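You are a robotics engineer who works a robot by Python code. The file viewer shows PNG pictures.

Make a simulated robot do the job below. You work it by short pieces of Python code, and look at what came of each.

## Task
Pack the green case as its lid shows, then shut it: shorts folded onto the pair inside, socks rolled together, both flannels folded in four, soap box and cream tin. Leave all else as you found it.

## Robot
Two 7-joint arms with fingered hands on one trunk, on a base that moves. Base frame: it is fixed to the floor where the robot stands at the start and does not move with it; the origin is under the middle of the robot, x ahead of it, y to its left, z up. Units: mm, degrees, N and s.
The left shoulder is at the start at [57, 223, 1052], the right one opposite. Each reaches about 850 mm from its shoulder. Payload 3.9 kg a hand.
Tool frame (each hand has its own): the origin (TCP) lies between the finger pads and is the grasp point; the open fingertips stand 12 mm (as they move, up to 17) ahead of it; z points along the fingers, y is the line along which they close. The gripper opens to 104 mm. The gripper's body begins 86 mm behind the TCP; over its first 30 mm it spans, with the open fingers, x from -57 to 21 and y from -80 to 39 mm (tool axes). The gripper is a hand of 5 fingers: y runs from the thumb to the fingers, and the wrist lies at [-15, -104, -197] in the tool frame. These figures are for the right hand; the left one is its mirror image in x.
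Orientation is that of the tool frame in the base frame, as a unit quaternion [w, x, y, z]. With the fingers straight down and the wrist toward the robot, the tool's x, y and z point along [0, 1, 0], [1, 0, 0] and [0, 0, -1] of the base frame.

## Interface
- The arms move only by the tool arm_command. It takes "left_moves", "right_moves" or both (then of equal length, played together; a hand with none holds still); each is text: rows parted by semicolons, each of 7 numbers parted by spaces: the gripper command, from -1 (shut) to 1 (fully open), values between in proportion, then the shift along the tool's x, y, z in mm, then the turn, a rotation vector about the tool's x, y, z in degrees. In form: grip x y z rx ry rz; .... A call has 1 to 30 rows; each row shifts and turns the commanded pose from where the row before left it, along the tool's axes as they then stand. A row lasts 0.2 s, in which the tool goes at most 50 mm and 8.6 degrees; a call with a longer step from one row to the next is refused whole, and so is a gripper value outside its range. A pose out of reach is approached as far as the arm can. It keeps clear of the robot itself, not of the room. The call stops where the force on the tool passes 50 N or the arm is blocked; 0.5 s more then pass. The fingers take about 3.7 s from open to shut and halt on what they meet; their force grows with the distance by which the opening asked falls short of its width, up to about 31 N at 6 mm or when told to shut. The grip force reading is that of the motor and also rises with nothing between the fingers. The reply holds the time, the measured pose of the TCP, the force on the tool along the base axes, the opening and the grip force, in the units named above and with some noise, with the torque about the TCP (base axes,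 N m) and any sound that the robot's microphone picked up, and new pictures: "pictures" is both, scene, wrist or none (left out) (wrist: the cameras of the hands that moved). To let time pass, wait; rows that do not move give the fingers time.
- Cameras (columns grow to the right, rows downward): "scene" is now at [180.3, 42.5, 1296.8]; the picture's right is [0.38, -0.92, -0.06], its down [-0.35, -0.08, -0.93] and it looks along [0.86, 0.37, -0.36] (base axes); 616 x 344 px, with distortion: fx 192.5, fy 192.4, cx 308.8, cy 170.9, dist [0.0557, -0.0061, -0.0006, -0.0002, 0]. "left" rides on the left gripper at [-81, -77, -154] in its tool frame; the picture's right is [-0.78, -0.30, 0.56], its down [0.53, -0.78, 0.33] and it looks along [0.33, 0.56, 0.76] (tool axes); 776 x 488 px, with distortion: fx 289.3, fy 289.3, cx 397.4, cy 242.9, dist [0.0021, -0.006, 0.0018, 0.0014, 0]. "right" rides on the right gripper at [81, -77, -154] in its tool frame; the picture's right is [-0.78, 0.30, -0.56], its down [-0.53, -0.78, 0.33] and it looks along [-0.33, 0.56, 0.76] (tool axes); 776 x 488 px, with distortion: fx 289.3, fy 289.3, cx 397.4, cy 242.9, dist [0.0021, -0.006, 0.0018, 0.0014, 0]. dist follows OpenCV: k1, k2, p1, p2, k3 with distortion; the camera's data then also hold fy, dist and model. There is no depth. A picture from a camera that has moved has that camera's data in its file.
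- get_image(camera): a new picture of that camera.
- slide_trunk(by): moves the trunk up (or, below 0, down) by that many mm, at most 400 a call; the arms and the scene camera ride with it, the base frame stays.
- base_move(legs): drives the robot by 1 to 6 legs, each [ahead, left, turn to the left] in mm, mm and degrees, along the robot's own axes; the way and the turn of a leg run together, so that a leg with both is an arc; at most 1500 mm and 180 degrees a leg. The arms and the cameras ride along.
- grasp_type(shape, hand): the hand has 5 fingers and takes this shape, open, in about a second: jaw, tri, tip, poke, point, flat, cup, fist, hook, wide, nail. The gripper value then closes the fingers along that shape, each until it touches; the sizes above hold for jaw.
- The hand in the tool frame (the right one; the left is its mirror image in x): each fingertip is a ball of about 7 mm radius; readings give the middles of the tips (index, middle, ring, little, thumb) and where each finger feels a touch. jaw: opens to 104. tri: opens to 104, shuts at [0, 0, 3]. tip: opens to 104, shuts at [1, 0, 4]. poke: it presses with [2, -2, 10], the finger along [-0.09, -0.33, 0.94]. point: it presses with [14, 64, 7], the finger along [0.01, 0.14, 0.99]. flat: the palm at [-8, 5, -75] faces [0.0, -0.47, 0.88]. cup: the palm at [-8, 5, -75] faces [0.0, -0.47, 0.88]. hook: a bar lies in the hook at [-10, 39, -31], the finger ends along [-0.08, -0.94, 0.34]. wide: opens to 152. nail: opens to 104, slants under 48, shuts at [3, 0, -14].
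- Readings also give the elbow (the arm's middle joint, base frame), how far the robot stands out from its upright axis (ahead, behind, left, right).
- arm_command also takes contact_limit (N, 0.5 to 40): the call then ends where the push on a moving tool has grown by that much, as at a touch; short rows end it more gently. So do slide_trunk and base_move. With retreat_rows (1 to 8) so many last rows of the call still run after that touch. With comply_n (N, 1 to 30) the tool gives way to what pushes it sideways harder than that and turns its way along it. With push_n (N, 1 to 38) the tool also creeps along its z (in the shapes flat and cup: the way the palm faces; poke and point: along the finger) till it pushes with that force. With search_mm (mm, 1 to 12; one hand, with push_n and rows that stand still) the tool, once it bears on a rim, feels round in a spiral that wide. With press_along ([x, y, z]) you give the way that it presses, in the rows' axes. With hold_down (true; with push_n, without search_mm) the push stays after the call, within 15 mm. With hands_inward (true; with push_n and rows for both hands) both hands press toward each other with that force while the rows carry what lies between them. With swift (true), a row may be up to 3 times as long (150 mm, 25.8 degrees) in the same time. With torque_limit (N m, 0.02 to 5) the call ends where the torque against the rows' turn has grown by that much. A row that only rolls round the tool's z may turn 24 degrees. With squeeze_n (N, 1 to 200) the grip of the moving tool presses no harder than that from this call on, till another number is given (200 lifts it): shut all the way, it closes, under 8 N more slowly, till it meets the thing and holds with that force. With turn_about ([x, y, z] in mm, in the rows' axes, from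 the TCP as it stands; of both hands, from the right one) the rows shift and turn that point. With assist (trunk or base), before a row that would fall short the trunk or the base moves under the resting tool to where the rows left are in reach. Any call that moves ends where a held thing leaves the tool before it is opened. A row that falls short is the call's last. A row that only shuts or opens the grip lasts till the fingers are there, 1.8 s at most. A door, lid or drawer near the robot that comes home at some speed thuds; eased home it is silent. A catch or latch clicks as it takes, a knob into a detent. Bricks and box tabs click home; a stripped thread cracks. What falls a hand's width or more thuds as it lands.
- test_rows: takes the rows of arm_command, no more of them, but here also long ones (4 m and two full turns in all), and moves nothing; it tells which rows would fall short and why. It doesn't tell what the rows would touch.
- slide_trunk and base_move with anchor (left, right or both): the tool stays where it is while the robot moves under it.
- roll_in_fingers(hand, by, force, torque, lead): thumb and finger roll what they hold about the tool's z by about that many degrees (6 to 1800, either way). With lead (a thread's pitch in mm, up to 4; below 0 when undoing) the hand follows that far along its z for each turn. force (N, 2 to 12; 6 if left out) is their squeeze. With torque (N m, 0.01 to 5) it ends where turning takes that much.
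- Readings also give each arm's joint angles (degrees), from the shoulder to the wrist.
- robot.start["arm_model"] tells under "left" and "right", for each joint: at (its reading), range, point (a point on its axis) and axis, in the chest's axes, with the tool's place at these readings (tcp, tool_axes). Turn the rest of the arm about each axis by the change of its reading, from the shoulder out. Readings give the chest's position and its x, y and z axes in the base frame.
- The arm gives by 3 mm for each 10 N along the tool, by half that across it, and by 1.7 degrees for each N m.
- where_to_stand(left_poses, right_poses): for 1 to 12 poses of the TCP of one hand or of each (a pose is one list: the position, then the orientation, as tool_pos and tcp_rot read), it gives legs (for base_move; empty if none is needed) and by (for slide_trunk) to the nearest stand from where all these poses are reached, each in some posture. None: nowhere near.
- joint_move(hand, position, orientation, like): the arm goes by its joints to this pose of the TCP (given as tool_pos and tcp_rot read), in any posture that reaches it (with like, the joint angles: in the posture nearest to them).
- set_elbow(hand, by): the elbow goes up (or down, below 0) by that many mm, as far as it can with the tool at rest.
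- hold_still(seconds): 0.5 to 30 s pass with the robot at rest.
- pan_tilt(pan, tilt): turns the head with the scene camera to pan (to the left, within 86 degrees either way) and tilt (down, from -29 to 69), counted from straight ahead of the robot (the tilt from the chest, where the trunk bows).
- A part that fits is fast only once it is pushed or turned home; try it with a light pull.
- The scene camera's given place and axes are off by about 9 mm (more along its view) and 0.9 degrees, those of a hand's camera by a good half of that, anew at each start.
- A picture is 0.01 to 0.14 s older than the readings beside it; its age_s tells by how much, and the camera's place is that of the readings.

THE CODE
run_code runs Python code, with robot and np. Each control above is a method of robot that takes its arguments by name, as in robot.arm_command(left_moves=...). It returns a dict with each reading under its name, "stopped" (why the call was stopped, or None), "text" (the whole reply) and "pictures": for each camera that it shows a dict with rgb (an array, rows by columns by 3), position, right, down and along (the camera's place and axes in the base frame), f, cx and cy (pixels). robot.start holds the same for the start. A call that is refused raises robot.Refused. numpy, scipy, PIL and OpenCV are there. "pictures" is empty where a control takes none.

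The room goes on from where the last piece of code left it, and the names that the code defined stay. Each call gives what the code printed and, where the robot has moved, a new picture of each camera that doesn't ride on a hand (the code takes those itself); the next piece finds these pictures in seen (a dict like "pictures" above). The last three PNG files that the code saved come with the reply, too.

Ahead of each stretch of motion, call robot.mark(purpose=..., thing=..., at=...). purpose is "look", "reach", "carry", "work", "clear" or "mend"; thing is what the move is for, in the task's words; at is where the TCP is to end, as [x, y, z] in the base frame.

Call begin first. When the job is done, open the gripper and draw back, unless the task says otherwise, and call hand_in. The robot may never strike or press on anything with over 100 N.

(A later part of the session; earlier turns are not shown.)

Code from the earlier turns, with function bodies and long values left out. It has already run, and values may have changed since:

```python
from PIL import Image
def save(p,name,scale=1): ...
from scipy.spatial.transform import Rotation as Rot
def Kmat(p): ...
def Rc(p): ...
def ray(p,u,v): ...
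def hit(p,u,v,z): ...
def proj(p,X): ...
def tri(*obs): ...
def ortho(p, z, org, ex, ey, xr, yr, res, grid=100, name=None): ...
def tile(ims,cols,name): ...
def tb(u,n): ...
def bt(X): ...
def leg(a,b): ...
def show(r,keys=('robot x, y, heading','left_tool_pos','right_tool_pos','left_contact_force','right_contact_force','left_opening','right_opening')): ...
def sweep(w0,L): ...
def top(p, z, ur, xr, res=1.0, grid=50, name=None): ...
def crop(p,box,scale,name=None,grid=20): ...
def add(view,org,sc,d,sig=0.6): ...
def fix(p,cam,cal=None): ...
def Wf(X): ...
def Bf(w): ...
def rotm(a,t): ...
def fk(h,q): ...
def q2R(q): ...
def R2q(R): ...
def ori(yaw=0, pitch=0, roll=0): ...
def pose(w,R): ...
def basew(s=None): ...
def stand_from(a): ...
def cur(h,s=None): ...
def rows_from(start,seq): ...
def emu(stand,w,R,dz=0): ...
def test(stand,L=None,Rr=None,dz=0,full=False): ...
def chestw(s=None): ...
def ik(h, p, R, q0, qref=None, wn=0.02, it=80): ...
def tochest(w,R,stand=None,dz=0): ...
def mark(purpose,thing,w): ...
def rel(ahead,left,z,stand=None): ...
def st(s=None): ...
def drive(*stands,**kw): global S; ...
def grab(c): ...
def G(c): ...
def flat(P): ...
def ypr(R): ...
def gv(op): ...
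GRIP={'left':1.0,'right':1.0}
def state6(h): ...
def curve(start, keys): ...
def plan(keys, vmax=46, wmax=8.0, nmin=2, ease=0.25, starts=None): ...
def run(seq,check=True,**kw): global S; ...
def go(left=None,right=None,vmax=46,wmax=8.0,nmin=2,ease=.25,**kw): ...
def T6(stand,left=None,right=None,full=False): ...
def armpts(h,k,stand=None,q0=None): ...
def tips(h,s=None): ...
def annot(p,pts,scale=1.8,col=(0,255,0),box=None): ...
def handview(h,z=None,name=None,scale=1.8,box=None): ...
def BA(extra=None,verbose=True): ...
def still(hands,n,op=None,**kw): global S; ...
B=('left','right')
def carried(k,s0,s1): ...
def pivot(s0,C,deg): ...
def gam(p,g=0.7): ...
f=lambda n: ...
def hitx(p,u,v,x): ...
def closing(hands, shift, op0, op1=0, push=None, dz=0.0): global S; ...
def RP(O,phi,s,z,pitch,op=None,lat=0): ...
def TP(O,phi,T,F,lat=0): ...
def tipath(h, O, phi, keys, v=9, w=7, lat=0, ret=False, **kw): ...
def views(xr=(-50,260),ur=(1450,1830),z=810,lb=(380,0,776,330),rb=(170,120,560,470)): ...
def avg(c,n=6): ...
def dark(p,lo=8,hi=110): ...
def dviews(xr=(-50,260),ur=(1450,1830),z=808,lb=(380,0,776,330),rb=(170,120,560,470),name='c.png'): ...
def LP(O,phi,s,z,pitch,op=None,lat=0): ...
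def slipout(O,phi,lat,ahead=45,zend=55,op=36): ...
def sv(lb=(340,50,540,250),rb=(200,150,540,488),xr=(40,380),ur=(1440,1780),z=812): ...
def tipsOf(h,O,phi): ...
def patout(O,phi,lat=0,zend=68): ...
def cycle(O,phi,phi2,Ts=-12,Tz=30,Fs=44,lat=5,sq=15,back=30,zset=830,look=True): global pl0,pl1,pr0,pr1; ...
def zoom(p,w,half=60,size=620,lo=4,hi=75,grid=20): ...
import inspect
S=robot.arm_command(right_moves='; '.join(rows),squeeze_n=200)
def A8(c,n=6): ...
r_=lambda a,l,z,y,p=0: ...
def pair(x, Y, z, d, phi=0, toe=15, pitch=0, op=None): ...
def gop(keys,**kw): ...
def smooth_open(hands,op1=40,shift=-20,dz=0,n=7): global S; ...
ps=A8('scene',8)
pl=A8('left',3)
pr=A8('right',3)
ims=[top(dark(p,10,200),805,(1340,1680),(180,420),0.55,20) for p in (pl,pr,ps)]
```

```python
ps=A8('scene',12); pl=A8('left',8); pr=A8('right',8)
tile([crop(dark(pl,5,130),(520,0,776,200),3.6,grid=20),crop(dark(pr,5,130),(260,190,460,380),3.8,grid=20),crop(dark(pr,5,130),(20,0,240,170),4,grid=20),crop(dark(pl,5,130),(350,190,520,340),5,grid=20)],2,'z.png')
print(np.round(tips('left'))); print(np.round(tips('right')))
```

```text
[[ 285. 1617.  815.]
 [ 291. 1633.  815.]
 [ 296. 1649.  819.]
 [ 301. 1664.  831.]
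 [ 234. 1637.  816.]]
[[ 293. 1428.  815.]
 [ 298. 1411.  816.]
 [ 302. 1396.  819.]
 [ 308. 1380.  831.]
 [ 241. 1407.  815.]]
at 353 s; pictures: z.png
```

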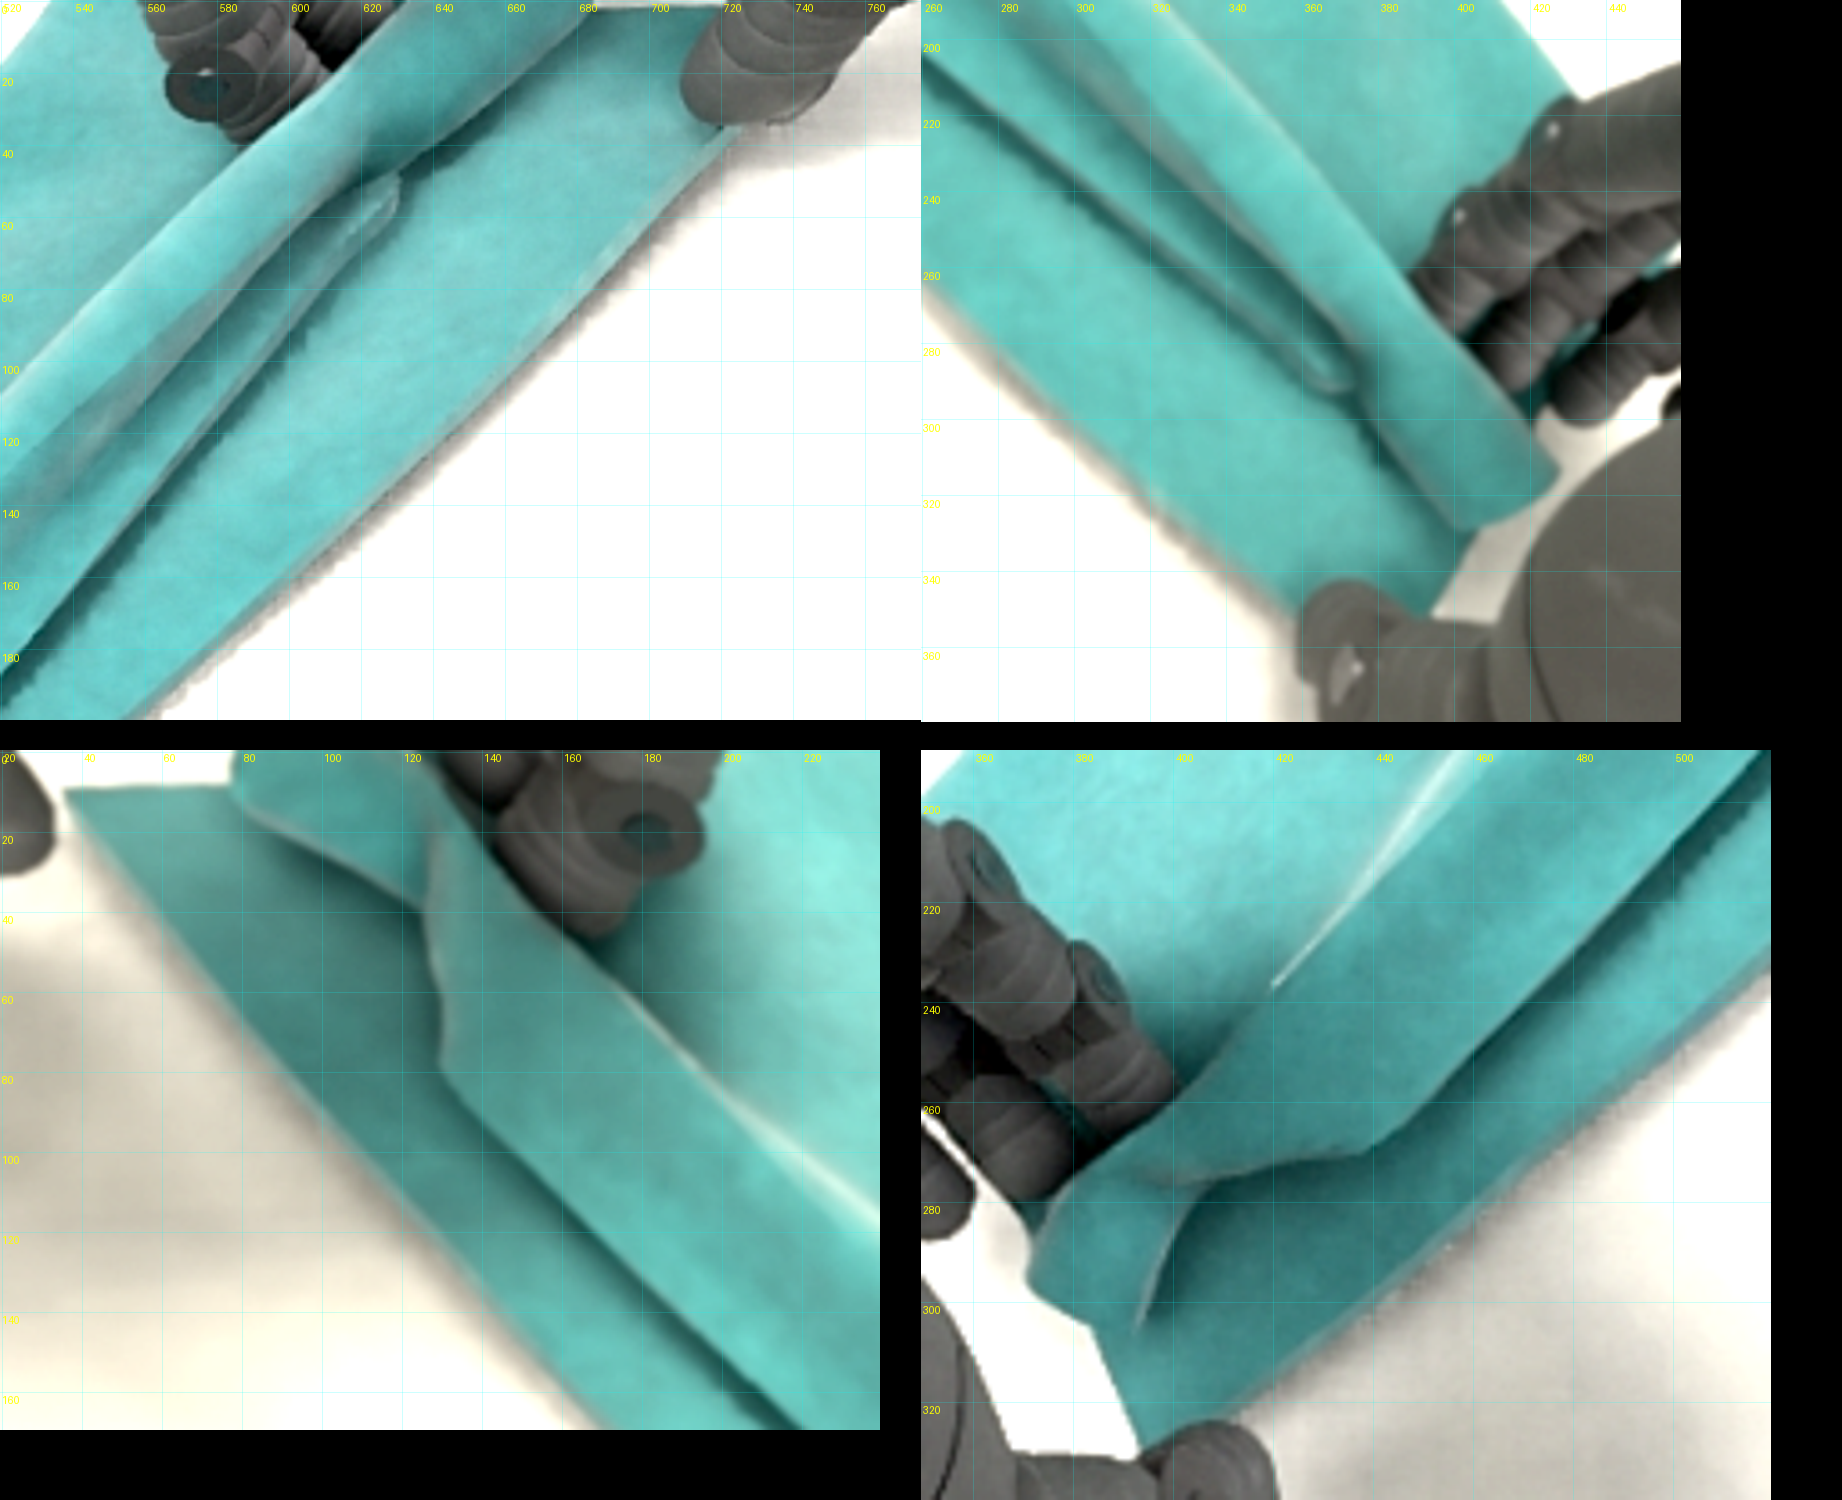

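```python
mark('mend','teal flannel',[295,1522,846])
closing(B,19,40,0); st()
def pitched(x,Y,z,s,pitch,toe=15,phi=0,op=None):
    R=Rot.from_euler('ZY',[phi,-pitch],degrees=True).as_matrix()@ori(-s*toe,0,0)
    return [x,Y,z,*ypr(R)]+([op] if op is not None else [])
r=go(left=[pitched(285,1625,836,1,-15),pitched(291,1625,846,1,-42)],right=[pitched(292,1420,836,-1,-15),pitched(297,1420,846,-1,-42)],vmax=20); st()
ps=A8('scene',8); pl=A8('left',3); pr=A8('right',3)
tile([Image.fromarray(dark(pl,10,170)['rgb']),Image.fromarray(dark(pr,10,170)['rgb']),crop(dark(ps,5,150),(265,150,365,210),7.7,grid=10)],2,'h.png')
```

```text
t 355.6 stopped: None base [-186.5 1537.2   -0.4] chest [-208.2 1540.8 1192.1] trunk [-307.0, 84.0]
  left [ 280.  1624.7  819.4] ypr [-14.9   0.2  -0.1] F [-0.7  0.   1.1] open 0.0 gf 31.5 q [46, 34, -66, 108, 25, -72, 52] elb [  36. 1931.  997.]
  right [ 286.2 1419.5  819.4] ypr [15.3 -0.   0. ] F [-0.9  0.   3.5] open 0.0 gf 31.2 q [54, 41, -75, 108, 31, -65, 55] elb [  37. 1116. 1036.]
  + left joints allow a turn about the tool's z of : [210.0, -60.0]
  + right joints allow a turn about the tool's z of : [130.0, -200.0]
t 357.9 stopped: None base [-186.5 1537.2   -0.4] chest [-206.2 1540.9 1193.4] trunk [-307.0, 84.0]
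  left [ 291.3 1624.8  845.7] ypr [-19.8 -40.2 -13.1] F [ 2.7 -0.4  0.1] open 0.0 gf 31.5 q [62, 19, -61, 69, 68, -93, 30] elb [ 110. 1852. 1043.]
  right [ 298.2 1420.   844.6] ypr [ 19.6 -40.4  13.1] F [1.  1.  1.1] open 0.0 gf 30.9 q [67, 24, -70, 68, 76, -88, 28] elb [ 112. 1201. 1070.]
  + left joints allow a turn about the tool's z of : [70.0, -90.0]
  + right joints allow a turn about the tool's z of : [90.0, -60.0]
at 358 s; pictures: scene, h.png
```

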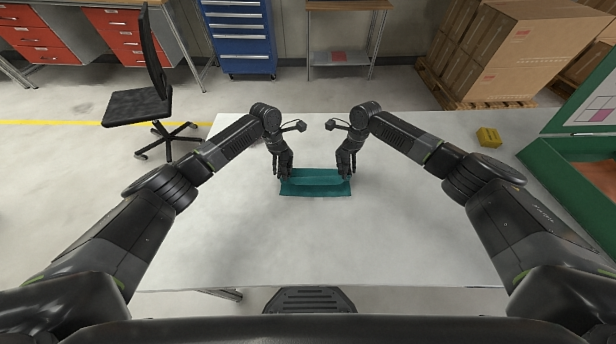

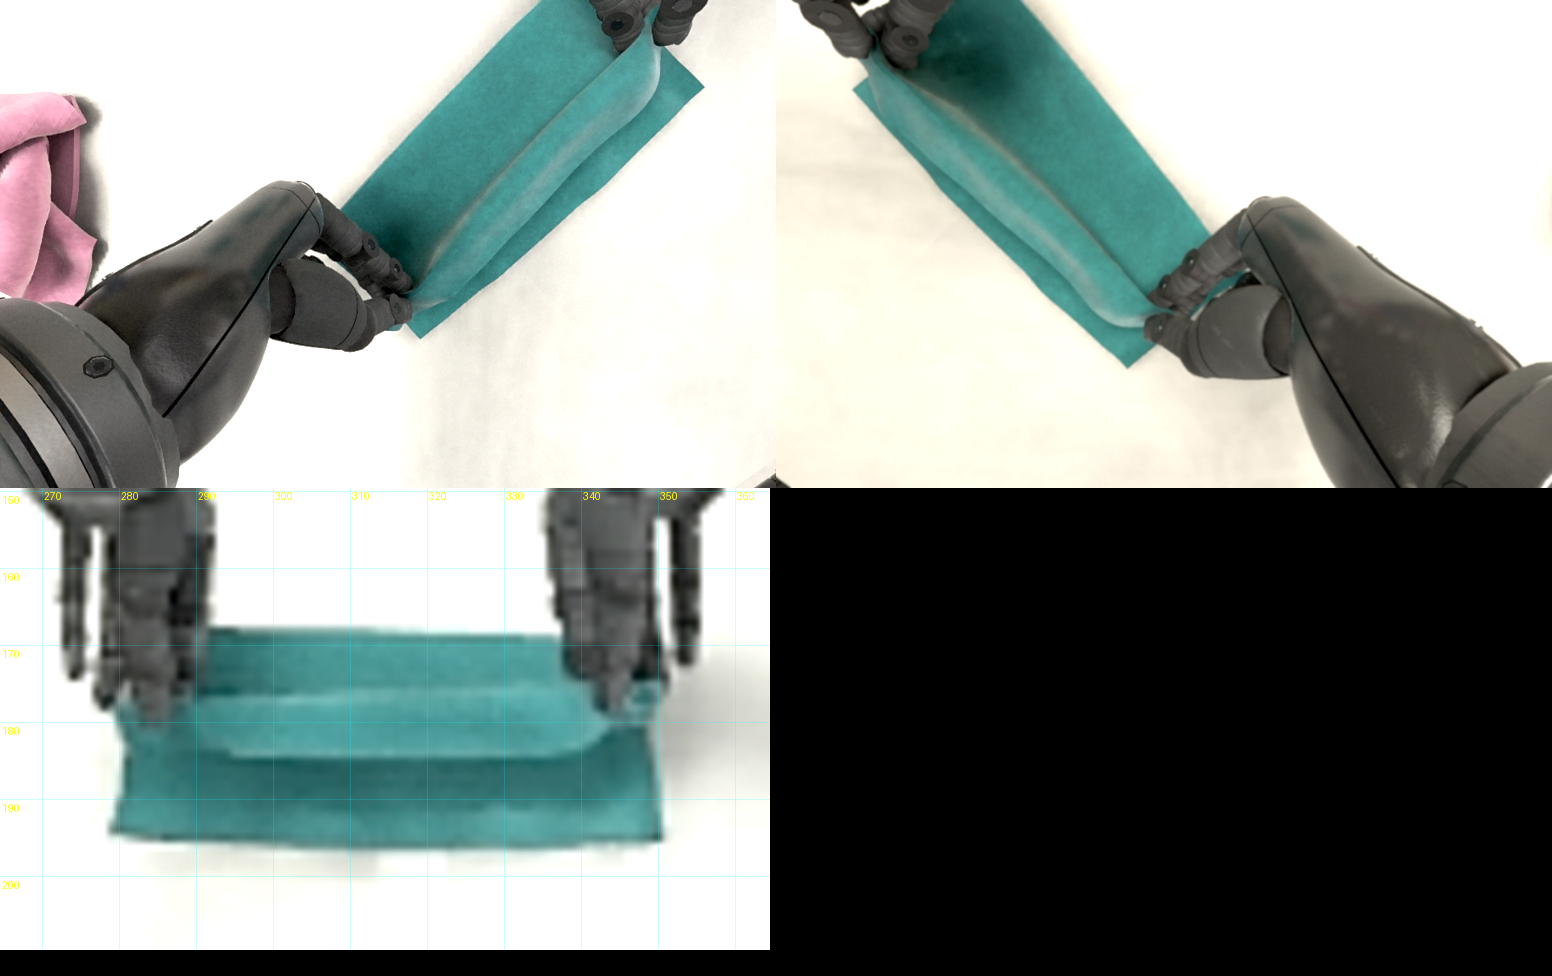

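```python
mark('clear','teal flannel',[280,1522,880])
smooth_open(B,34,-17,0,5); st()
ps=A8('scene',4); pl=A8('left',2); pr=A8('right',2)
tile([Image.fromarray(dark(pl,10,170)['rgb']),Image.fromarray(dark(pr,10,170)['rgb']),crop(dark(ps,5,150),(265,150,365,210),7.7,grid=10),top(dark(pl,10,200),805,(1340,1680),(200,420),0.48,20)],2,'h.png')
```

```text
t 360.1 stopped: None base [-186.4 1537.1   -0.4] chest [-206.3 1540.8 1193.4] trunk [-307.0, 84.0]
  left [ 279.3 1629.2  856.3] ypr [-20.  -40.1 -13.1] F [ 2.5 -0.7  0.6] open 35.1 gf 0.1 q [61, 21, -60, 74, 68, -95, 33] elb [ 105. 1865. 1043.]
  right [ 286.3 1416.4  855.4] ypr [ 19.7 -40.5  13.1] F [1.2 0.8 0.8] open 35.9 gf 0.0 q [66, 26, -70, 72, 77, -90, 30] elb [ 107. 1188. 1071.]
  + left joints allow a turn about the tool's z of : [80.0, -90.0]
  + right joints allow a turn about the tool's z of : [90.0, -70.0]
at 360 s; pictures: scene, h.png
```

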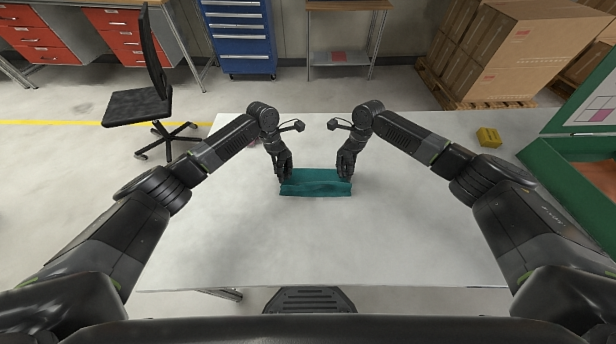

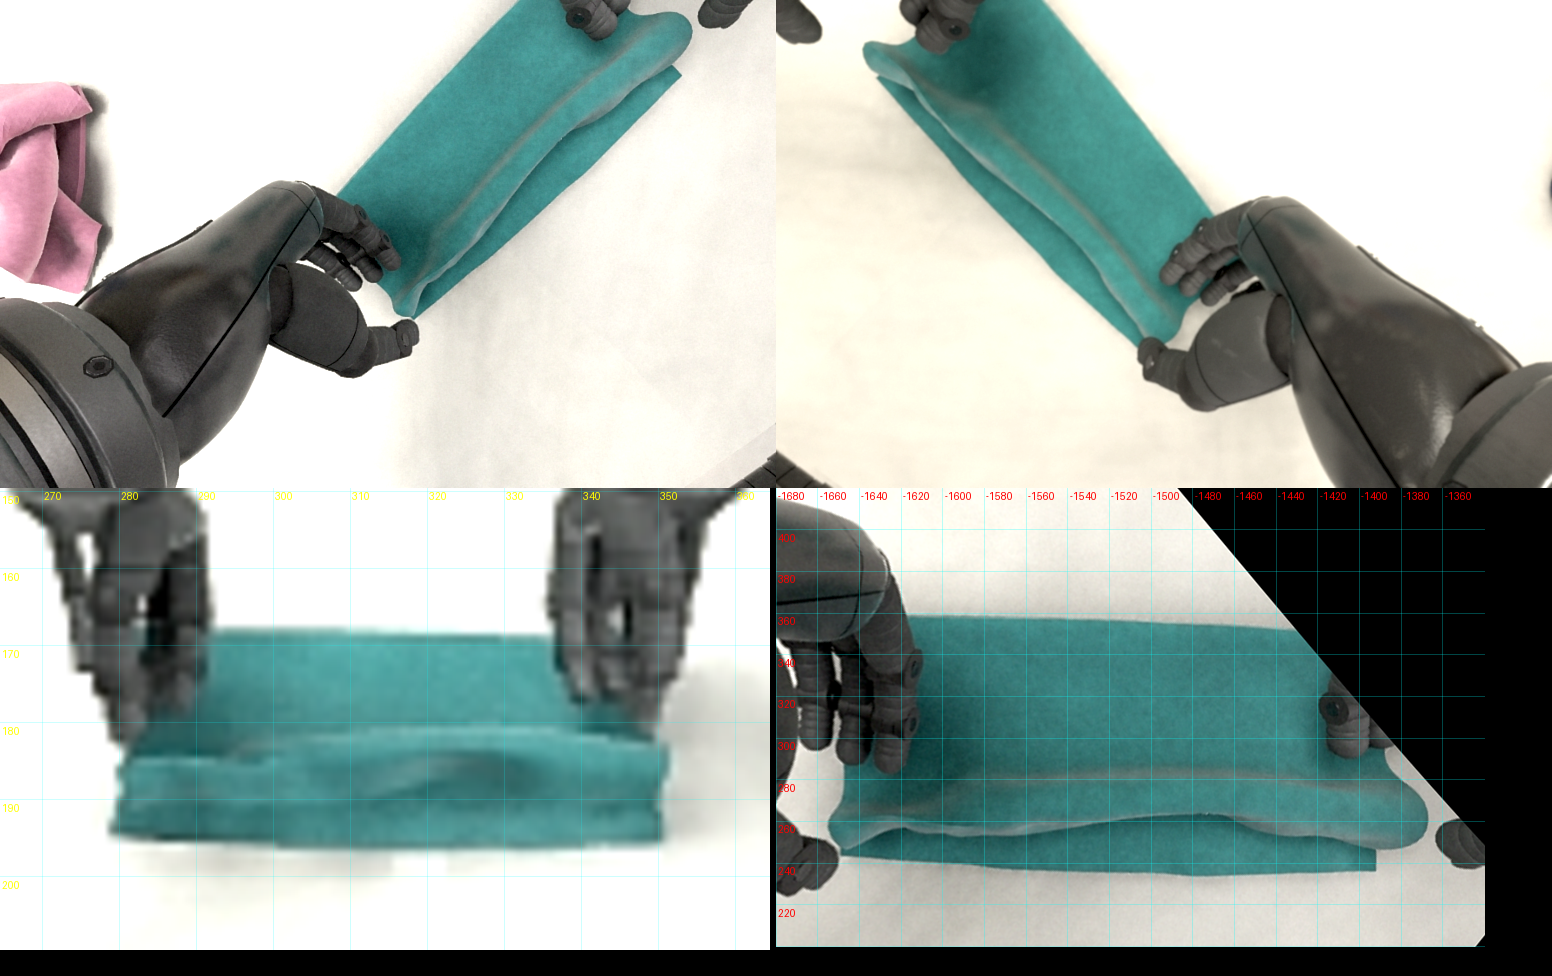

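```python
ps=A8('scene',12); pl=A8('left',6); pr=A8('right',6)
tile([top(dark(p,5,140),803,(1370,1670),(215,385),0.33,10) for p in (pl,pr,ps)],2,'t2.png')
tile([crop(dark(pl,5,140),(540,0,720,160),4.5,grid=20),crop(dark(pr,5,140),(70,20,250,180),4.5,grid=20)],2,'z.png')
```

```text
at 360 s; pictures: t2.png, z.png
```

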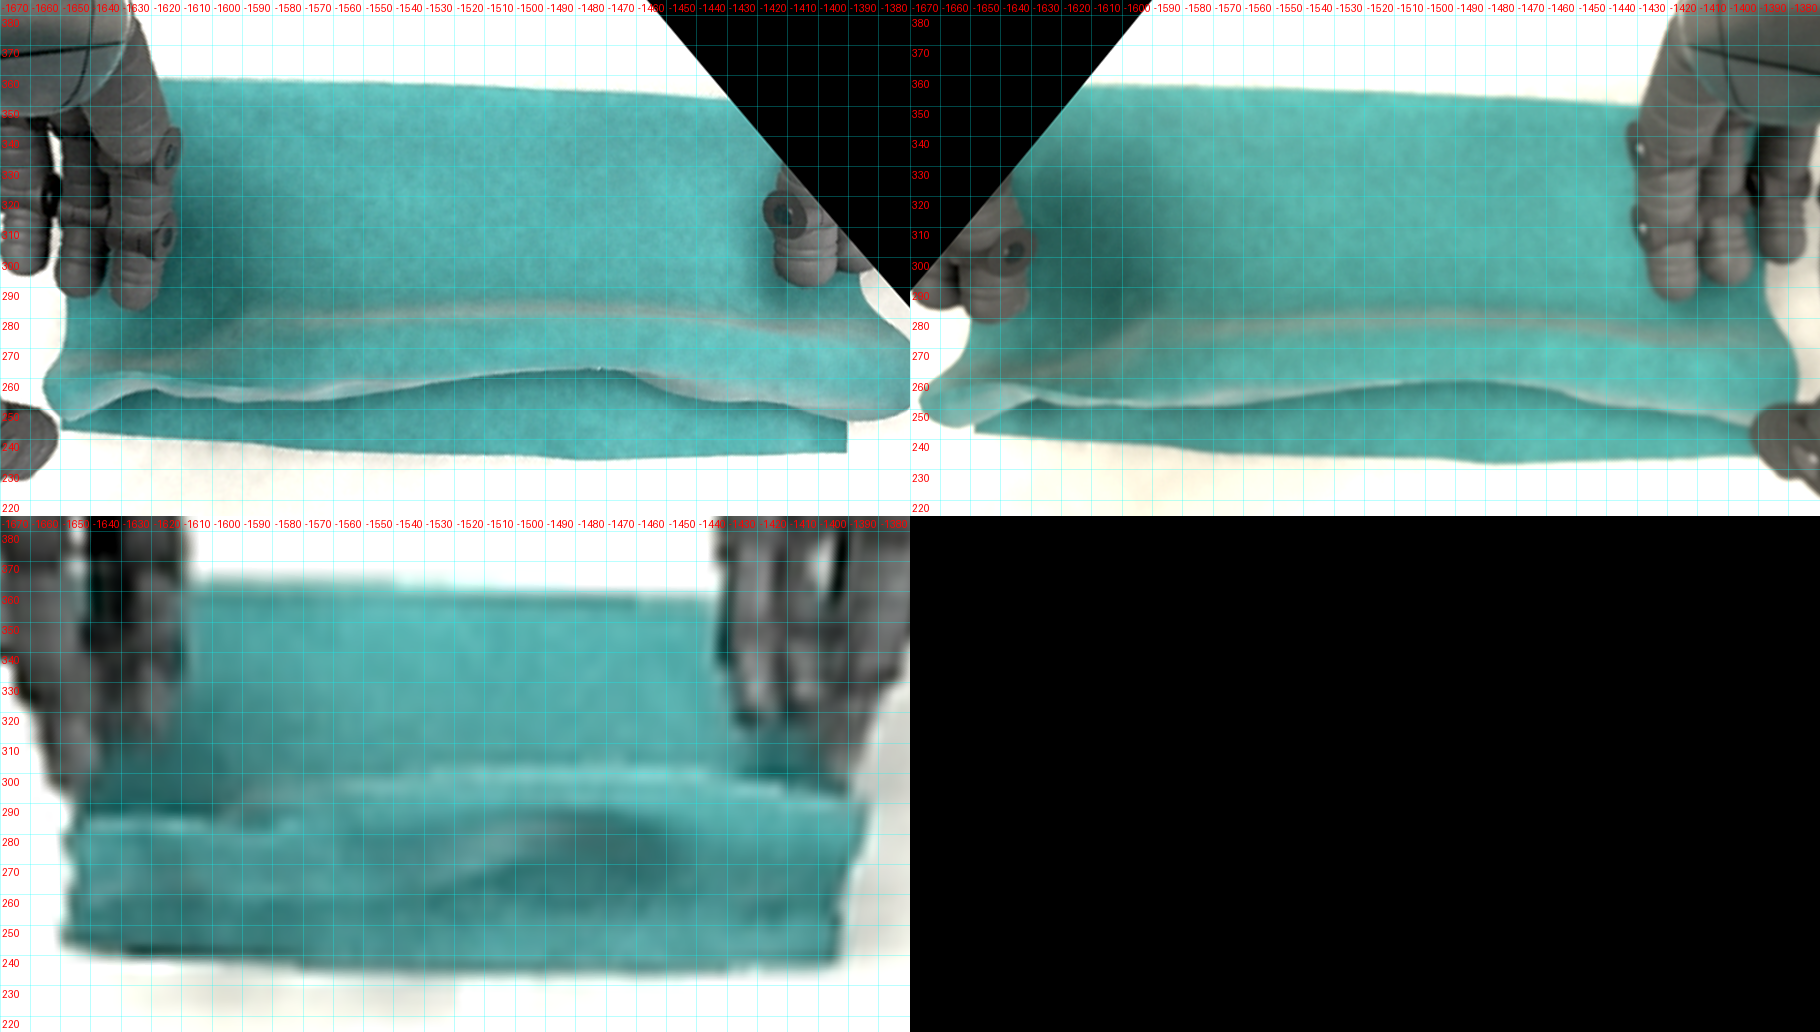

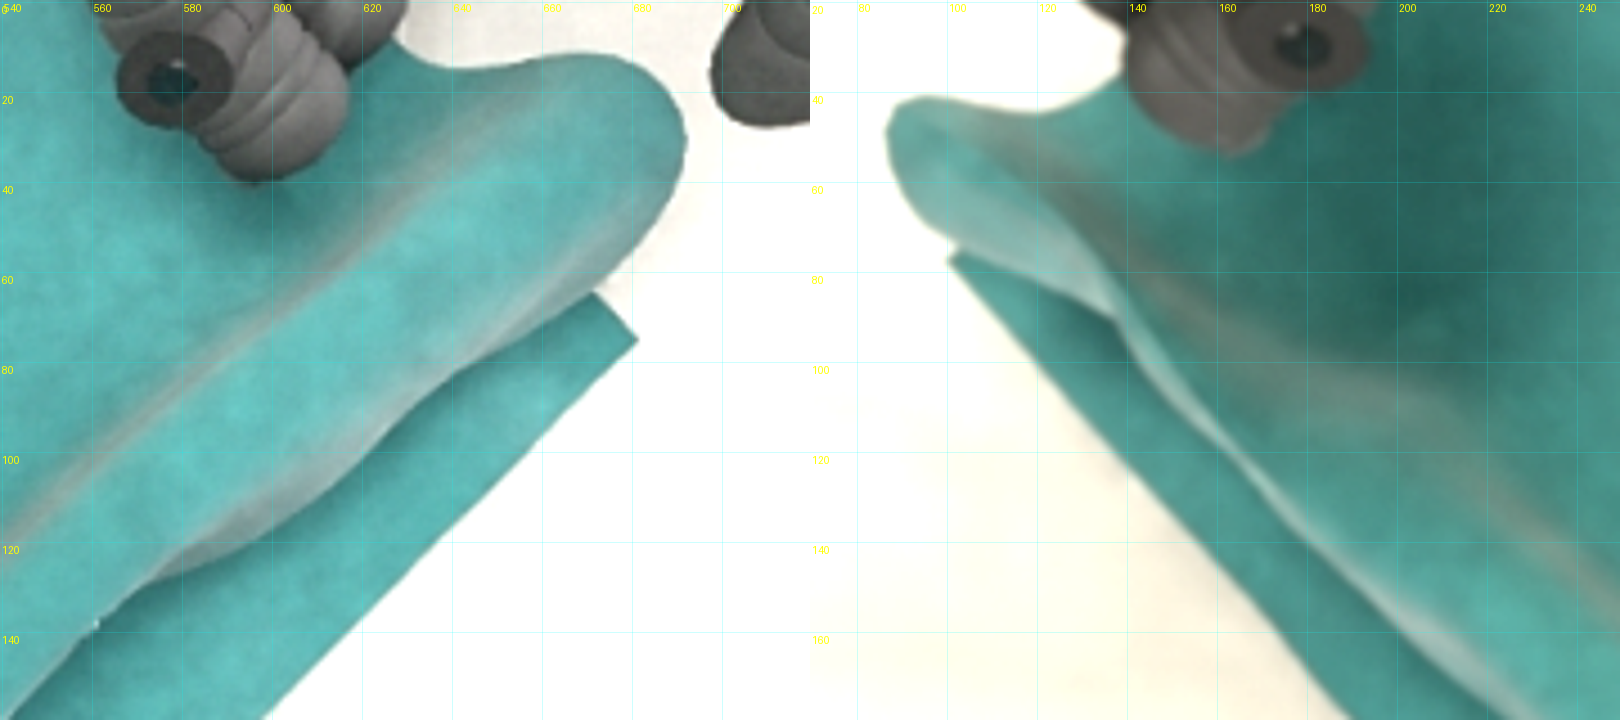

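```python
def thumbpose(T,s,d,lat,z,pitch=3):
    toe=np.degrees(np.arcsin(lat/d)); yaw=-s*toe; a=np.radians(yaw)
    return [T[0]+np.cos(a)*d/2,T[1]+np.sin(a)*d/2,z,yaw,pitch,0]
TL=(247,1630); TR=(241,1410)
mark('mend','teal flannel',[275,1520,817])
kl=thumbpose(TL,1,58,18,820); kr=thumbpose(TR,-1,66,20,820)
up=lambda k,z,p:[k[0],k[1],z,k[3],p,0]
r=go(left=[up(kl,856,-8)+[43],kl+[43]],right=[up(kr,856,-8)+[51],kr+[51]],vmax=20); st()
still(B,4,push_n=3.5); st()
print(np.round(tips('left'),1)[[0,1,4]]); print(np.round(tips('right'),1)[[0,1,4]])
pl=A8('left',3); pr=A8('right',3)
tile([Image.fromarray(dark(pl,10,170)['rgb']),Image.fromarray(dark(pr,10,170)['rgb'])],2,'h.png')
```

```text
t 362.2 stopped: None base [-186.4 1537.1   -0.4] chest [-207.5 1540.8 1192.6] trunk [-307.0, 84.0]
  left [ 274.4 1620.7  820. ] ypr [-18.    2.9   0.1] F [-0.2  0.  -0.2] open 42.1 gf 0.0 q [46, 36, -68, 110, 23, -68, 53] elb [  32. 1940. 1000.]
  right [ 271.5 1420.5  820.2] ypr [17.8  3.1  0.4] F [ 0.1 -0.   0.7] open 51.0 gf 0.0 q [52, 44, -75, 112, 26, -62, 57] elb [  24. 1104. 1036.]
  + left joints allow a turn about the tool's z of : [210.0, -70.0]
  + right joints allow a turn about the tool's z of : [70.0, -210.0]
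t 363.6 stopped: None base [-186.5 1537.2   -0.4] chest [-208.2 1540.9 1192.6] trunk [-307.0, 84.0]
  left [ 274.7 1621.1  815.9] ypr [-18.    3.    0.1] F [-0.5  1.   3.1] open 42.9 gf 0.1 q [46, 36, -68, 110, 22, -68, 52] elb [  29. 1940.  998.]
  right [ 271.8 1420.   817.6] ypr [17.7  3.2  0.3] F [ 0.4 -0.3  2.2] open 50.5 gf 0.0 q [51, 44, -75, 112, 26, -61, 57] elb [  23. 1104. 1035.]
  + left_mean force : [0.35, -0.16, 1.14]
  + right_mean force : [-0.22, -0.09, 1.34]
  + left joints allow a turn about the tool's z of : [210.0, -70.0]
  + right joints allow a turn about the tool's z of : [70.0, -210.0]
[[ 299.7 1606.8  813. ]
 [ 304.8 1622.7  813.5]
 [ 247.6 1629.8  811.7]]
[[ 301.6 1435.9  815.9]
 [ 306.2 1419.6  815.2]
 [ 240.3 1409.4  812.6]]
at 364 s; pictures: scene, h.png
```

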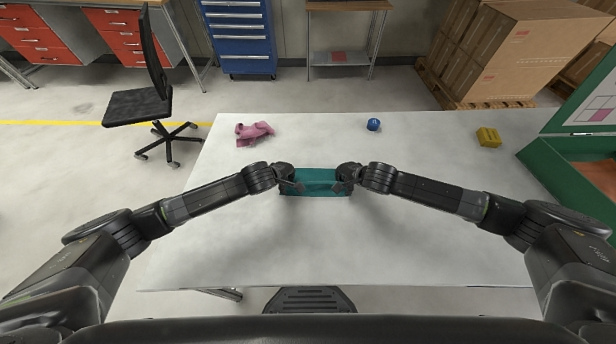

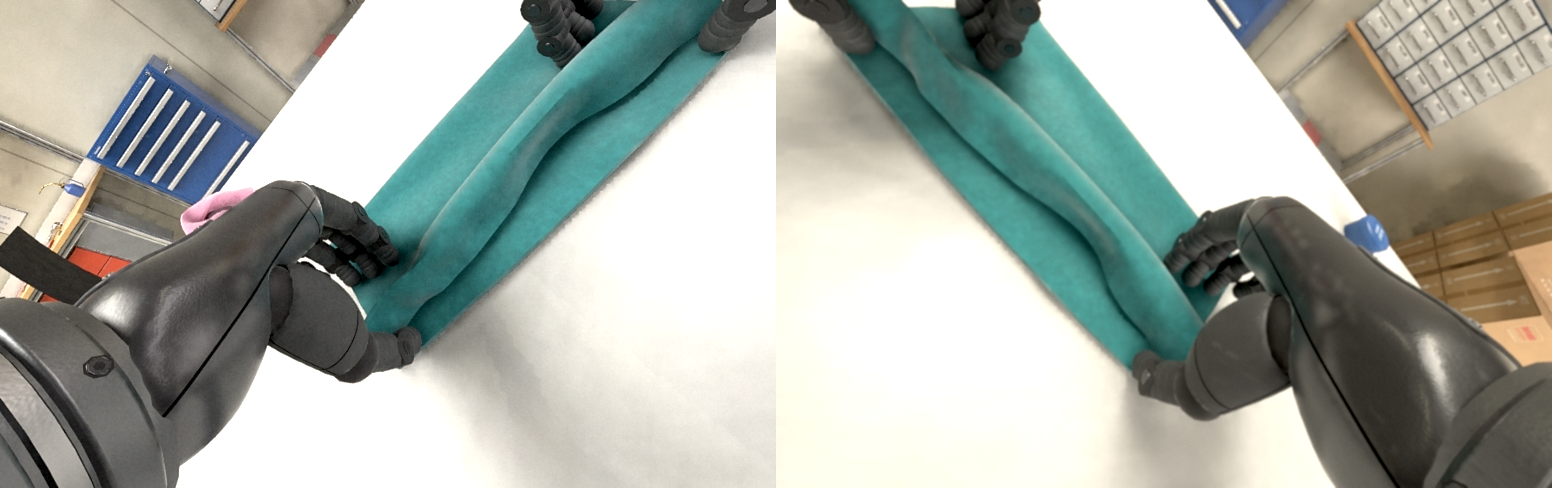

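```python
def spread(dd,push=4,n=5):
    global S
    mv={}
    for h,s,T,lat in (('left',1,TL,18),('right',-1,TR,20)):
        op0=S[h+'_opening'] if h+'_opening' in S else None
        op0=OP[h]; d0=op0+15; k0=thumbpose(T,s,d0,lat,817); seq=[]
        for i in range(n):
            d=d0+dd[h]*(i+1)/n; k=thumbpose(T,s,d,lat,817); seq.append((np.array(k[:3]),ori(*k[3:6]),gv(d-15)))
        mv[h+'_moves']=rows_from((np.array(k0[:3]),ori(*k0[3:6])),seq); GRIP[h]=seq[-1][2]; OP[h]=op0+dd[h]
    S=robot.arm_command(**mv,push_n=push); return S
OP={'left':43,'right':51}
spread({'left':18,'right':24}); st()
print(np.round(tips('left'),1)[[0,1,4]]); print(np.round(tips('right'),1)[[0,1,4]])
ps=A8('scene',8); pl=A8('left',3); pr=A8('right',3)
tile([Image.fromarray(dark(pl,10,170)['rgb']),Image.fromarray(dark(pr,10,170)['rgb'])],2,'h.png')
tile([top(dark(p,5,150),805,(1370,1670),(215,395),0.48,10) for p in (pl,pr,ps)],3,'t2.png')
```

```text
t 365.3 stopped: None base [-186.4 1537.1   -0.4] chest [-208.2 1540.8 1192.5] trunk [-307.0, 84.0]
  left [ 284.2 1620.7  815.5] ypr [-13.8   3.1  -0.1] F [ 0.6 -1.4  2.1] open 48.3 gf 20.7 q [45, 34, -67, 108, 21, -70, 56] elb [  34. 1931.  993.]
  right [ 284.7 1420.4  816.2] ypr [12.8  3.2  0.1] F [0.3 1.3 3. ] open 41.6 gf 18.4 q [51, 42, -74, 110, 24, -65, 60] elb [  30. 1115. 1028.]
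  + left joints allow a turn about the tool's z of : [210.0, -120.0]
  + right joints allow a turn about the tool's z of : [70.0, -210.0]
[[ 312.9 1608.5  813.9]
 [ 323.2 1622.8  814.1]
 [ 262.6 1624.7  812.8]]
[[ 312.  1431.4  813.9]
 [ 322.6 1417.5  815. ]
 [ 274.2 1419.6  816.5]]
at 366 s; pictures: scene, h.png, t2.png
```

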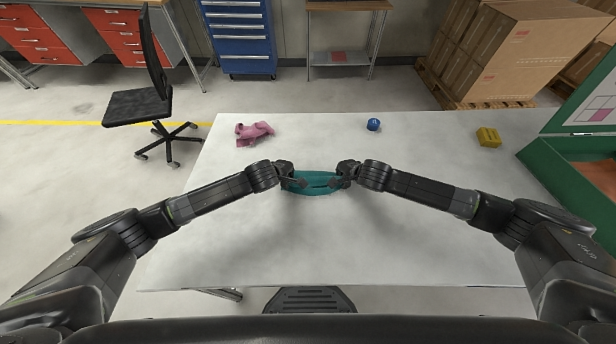

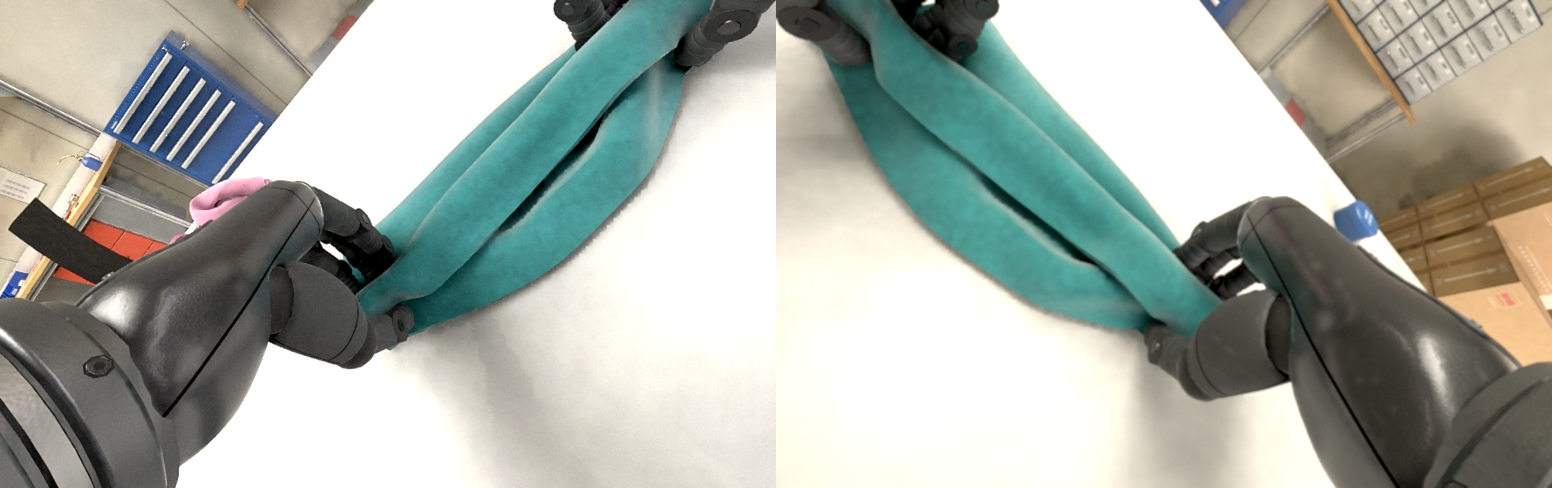

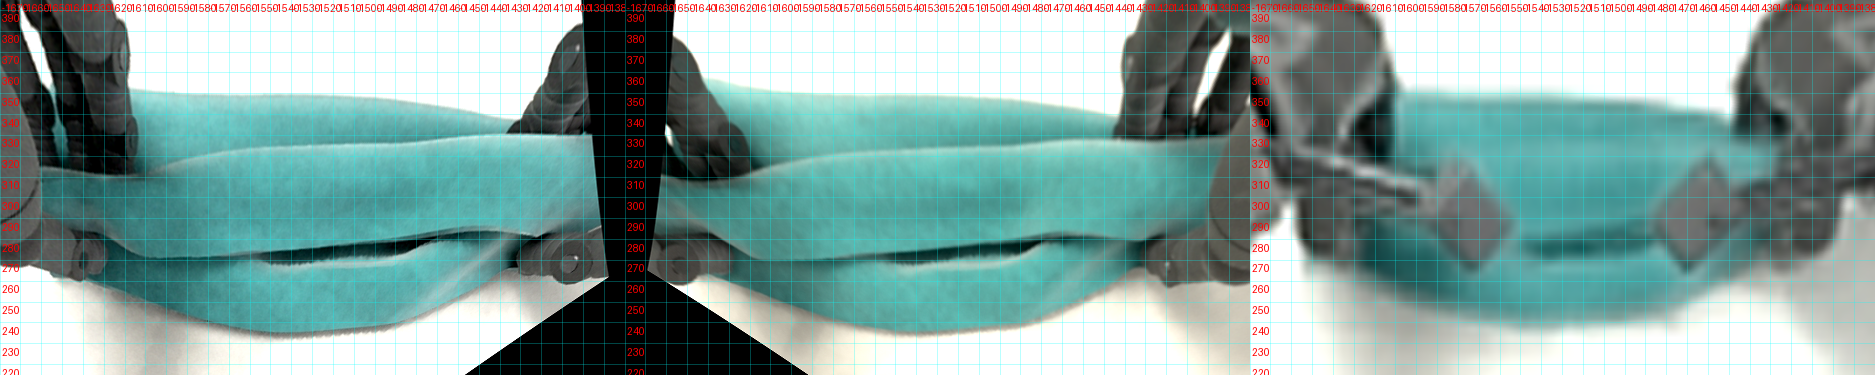

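```python
print(S['text'][:3000])
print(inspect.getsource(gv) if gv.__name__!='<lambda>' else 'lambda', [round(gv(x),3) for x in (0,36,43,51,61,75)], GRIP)
```

```text
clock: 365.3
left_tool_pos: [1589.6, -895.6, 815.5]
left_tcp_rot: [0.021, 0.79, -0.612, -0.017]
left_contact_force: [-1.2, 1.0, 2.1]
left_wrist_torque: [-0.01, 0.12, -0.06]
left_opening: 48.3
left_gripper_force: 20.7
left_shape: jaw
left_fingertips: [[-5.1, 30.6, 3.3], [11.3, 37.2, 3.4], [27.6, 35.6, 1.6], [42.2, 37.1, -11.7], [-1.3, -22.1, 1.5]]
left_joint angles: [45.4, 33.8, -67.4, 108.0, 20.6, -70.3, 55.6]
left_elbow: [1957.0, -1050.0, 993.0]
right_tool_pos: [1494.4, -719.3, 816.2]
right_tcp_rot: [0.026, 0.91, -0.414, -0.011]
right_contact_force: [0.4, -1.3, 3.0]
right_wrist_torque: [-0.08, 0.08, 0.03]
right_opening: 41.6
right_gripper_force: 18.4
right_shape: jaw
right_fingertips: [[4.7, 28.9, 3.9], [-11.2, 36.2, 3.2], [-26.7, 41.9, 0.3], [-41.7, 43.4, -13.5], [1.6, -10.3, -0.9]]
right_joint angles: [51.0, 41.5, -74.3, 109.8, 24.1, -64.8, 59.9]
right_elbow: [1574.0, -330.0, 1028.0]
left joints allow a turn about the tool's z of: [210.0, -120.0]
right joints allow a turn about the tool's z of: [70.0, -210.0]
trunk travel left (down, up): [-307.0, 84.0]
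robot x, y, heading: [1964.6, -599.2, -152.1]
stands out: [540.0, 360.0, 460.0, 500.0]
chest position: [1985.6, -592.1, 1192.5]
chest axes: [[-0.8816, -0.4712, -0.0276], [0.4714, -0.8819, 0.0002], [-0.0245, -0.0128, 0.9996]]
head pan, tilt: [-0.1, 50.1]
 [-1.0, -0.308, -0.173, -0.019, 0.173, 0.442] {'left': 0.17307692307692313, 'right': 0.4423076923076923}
at 366 s; pictures: none, as the robot has not moved
```

```python
mark('mend','teal flannel',[284,1520,845])
kl=state6('left'); kr=state6('right')
r=go(left=[[278,1622,848,-15,0,0,50]],right=[[278,1419,848,15,0,0,56]],vmax=12); st()
print(S['left_fingertips'],S['right_fingertips'])
ps=A8('scene',8); pl=A8('left',3); pr=A8('right',3)
tile([Image.fromarray(dark(pl,10,170)['rgb']),Image.fromarray(dark(pr,10,170)['rgb'])],2,'h.png')
tile([top(dark(p,5,150),805,(1370,1670),(215,395),0.48,20) for p in (pl,pr,ps)],3,'t2.png')
```

```text
t 367.6 stopped: None base [-186.5 1537.2   -0.4] chest [-207.4 1540.7 1192.6] trunk [-307.0, 84.0]
  left [ 278.1 1622.4  846. ] ypr [-14.9  -0.1   0.2] F [ 0.4  0.1 -0.4] open 49.7 gf 0.1 q [49, 34, -66, 111, 28, -76, 53] elb [  44. 1932. 1007.]
  right [ 278.  1418.5  847.1] ypr [15.1  0.2  0.2] F [ 0.  -0.4  0.3] open 54.8 gf 0.2 q [55, 43, -73, 113, 32, -69, 56] elb [  37. 1109. 1045.]
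  + left joints allow a turn about the tool's z of : [210.0, -120.0]
  + right joints allow a turn about the tool's z of : [120.0, -210.0]
[[-5.8, 31.3, 4.2], [11.3, 32.4, 3.5], [27.5, 32.1, -0.3], [43.5, 34.5, -12.2], [-0.4, -33.0, 2.4]] [[6.1, 35.7, 4.3], [-11.4, 34.6, 4.2], [-27.7, 35.4, 0.0], [-42.7, 37.3, -11.4], [-0.6, -35.3, 3.0]]
at 368 s; pictures: scene, h.png, t2.png
```

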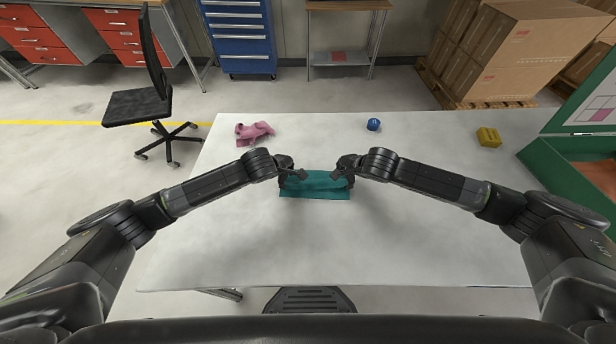

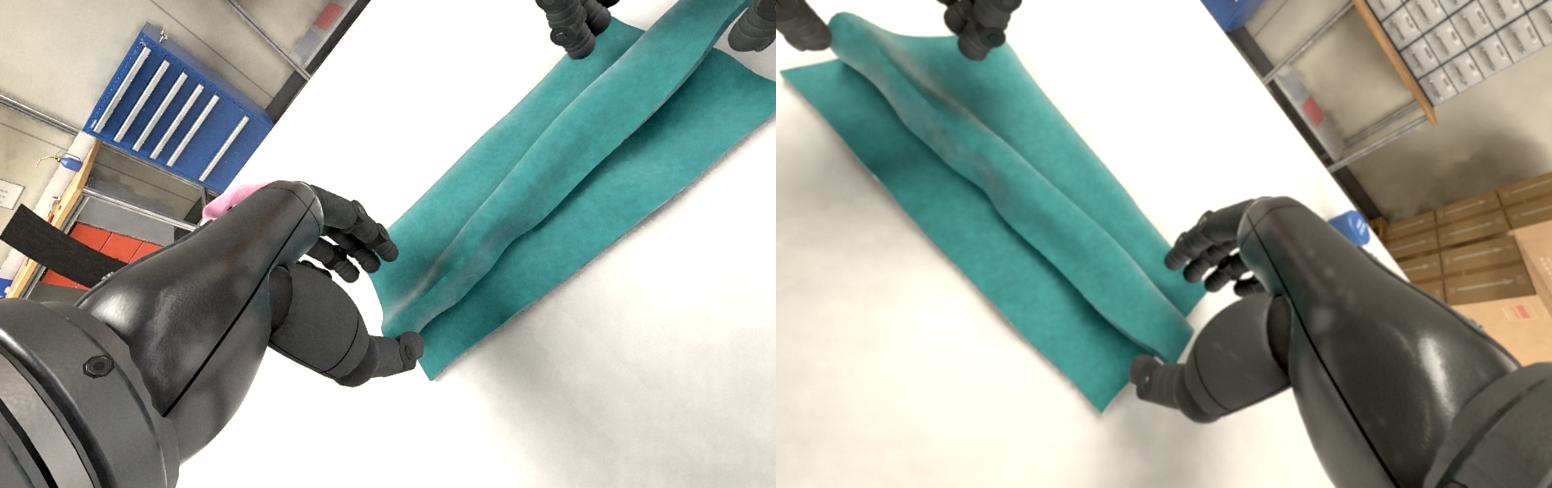

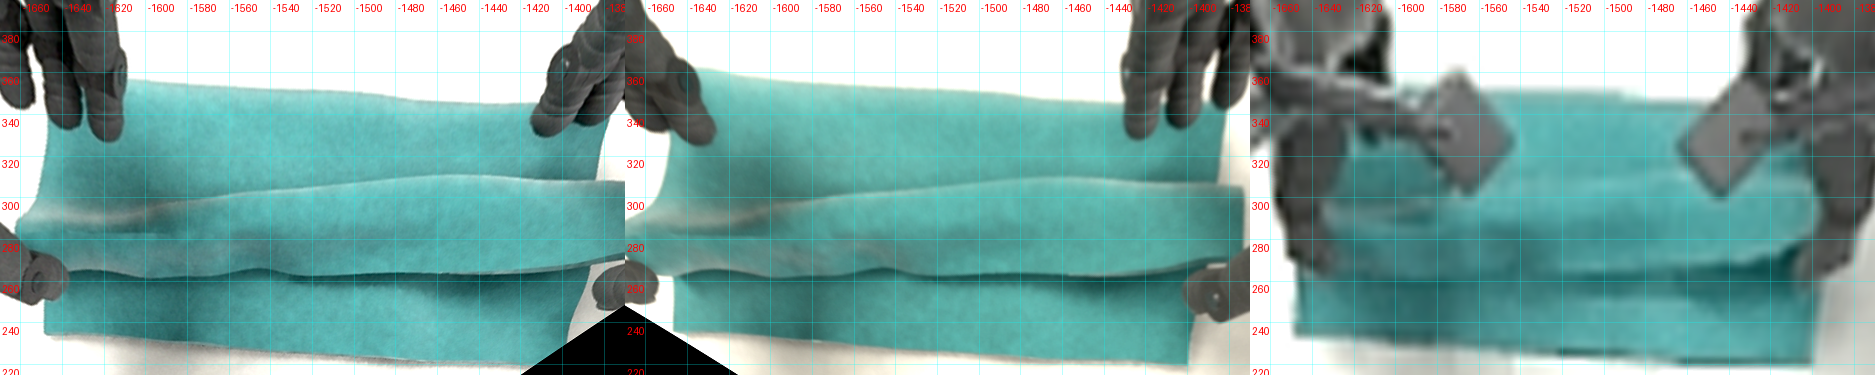

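```python
mark('mend','teal flannel',[282,1520,823])
r=go(left=[[279,1622,822,-15,0,0]],right=[[285,1418,825,15,0,0]],vmax=14)
still(B,1,op=0); st()
pl=A8('left',3); pr=A8('right',3)
tile([Image.fromarray(dark(pl,10,170)['rgb']),Image.fromarray(dark(pr,10,170)['rgb'])],2,'h.png')
L=[[370,1622,1062,-15,0,0],[385,1622,1020,-15,0,0],[190,1622,838,-15,-15,0]]
R=[[370,1418,1062,15,0,0],[385,1418,1020,15,0,0],[190,1418,838,15,-15,0]]
print(T6(None,L,R,True))
```

```text
t 371.6 stopped: None base [-186.5 1537.2   -0.4] chest [-207.4 1540.9 1192.6] trunk [-307.0, 84.0]
  left [ 278.5 1622.   821.9] ypr [-14.9  -0.1  -0.2] F [ 0.1 -0.3 -0.1] open 0.0 gf 30.6 q [46, 34, -66, 108, 25, -73, 53] elb [  38. 1930.  998.]
  right [ 284.9 1418.2  824.7] ypr [15.1 -0.5 -0.1] F [0.4 0.5 0.3] open 0.0 gf 30.5 q [53, 41, -74, 109, 31, -66, 55] elb [  37. 1115. 1037.]
  + left_mean force : [-0.23, 0.11, -0.2]
  + right_mean force : [-0.17, -0.14, 0.26]
  + left joints allow a turn about the tool's z of : [210.0, -60.0]
  + right joints allow a turn about the tool's z of : [130.0, -200.0]
every row is in reach
at 372 s; pictures: scene, h.png
```

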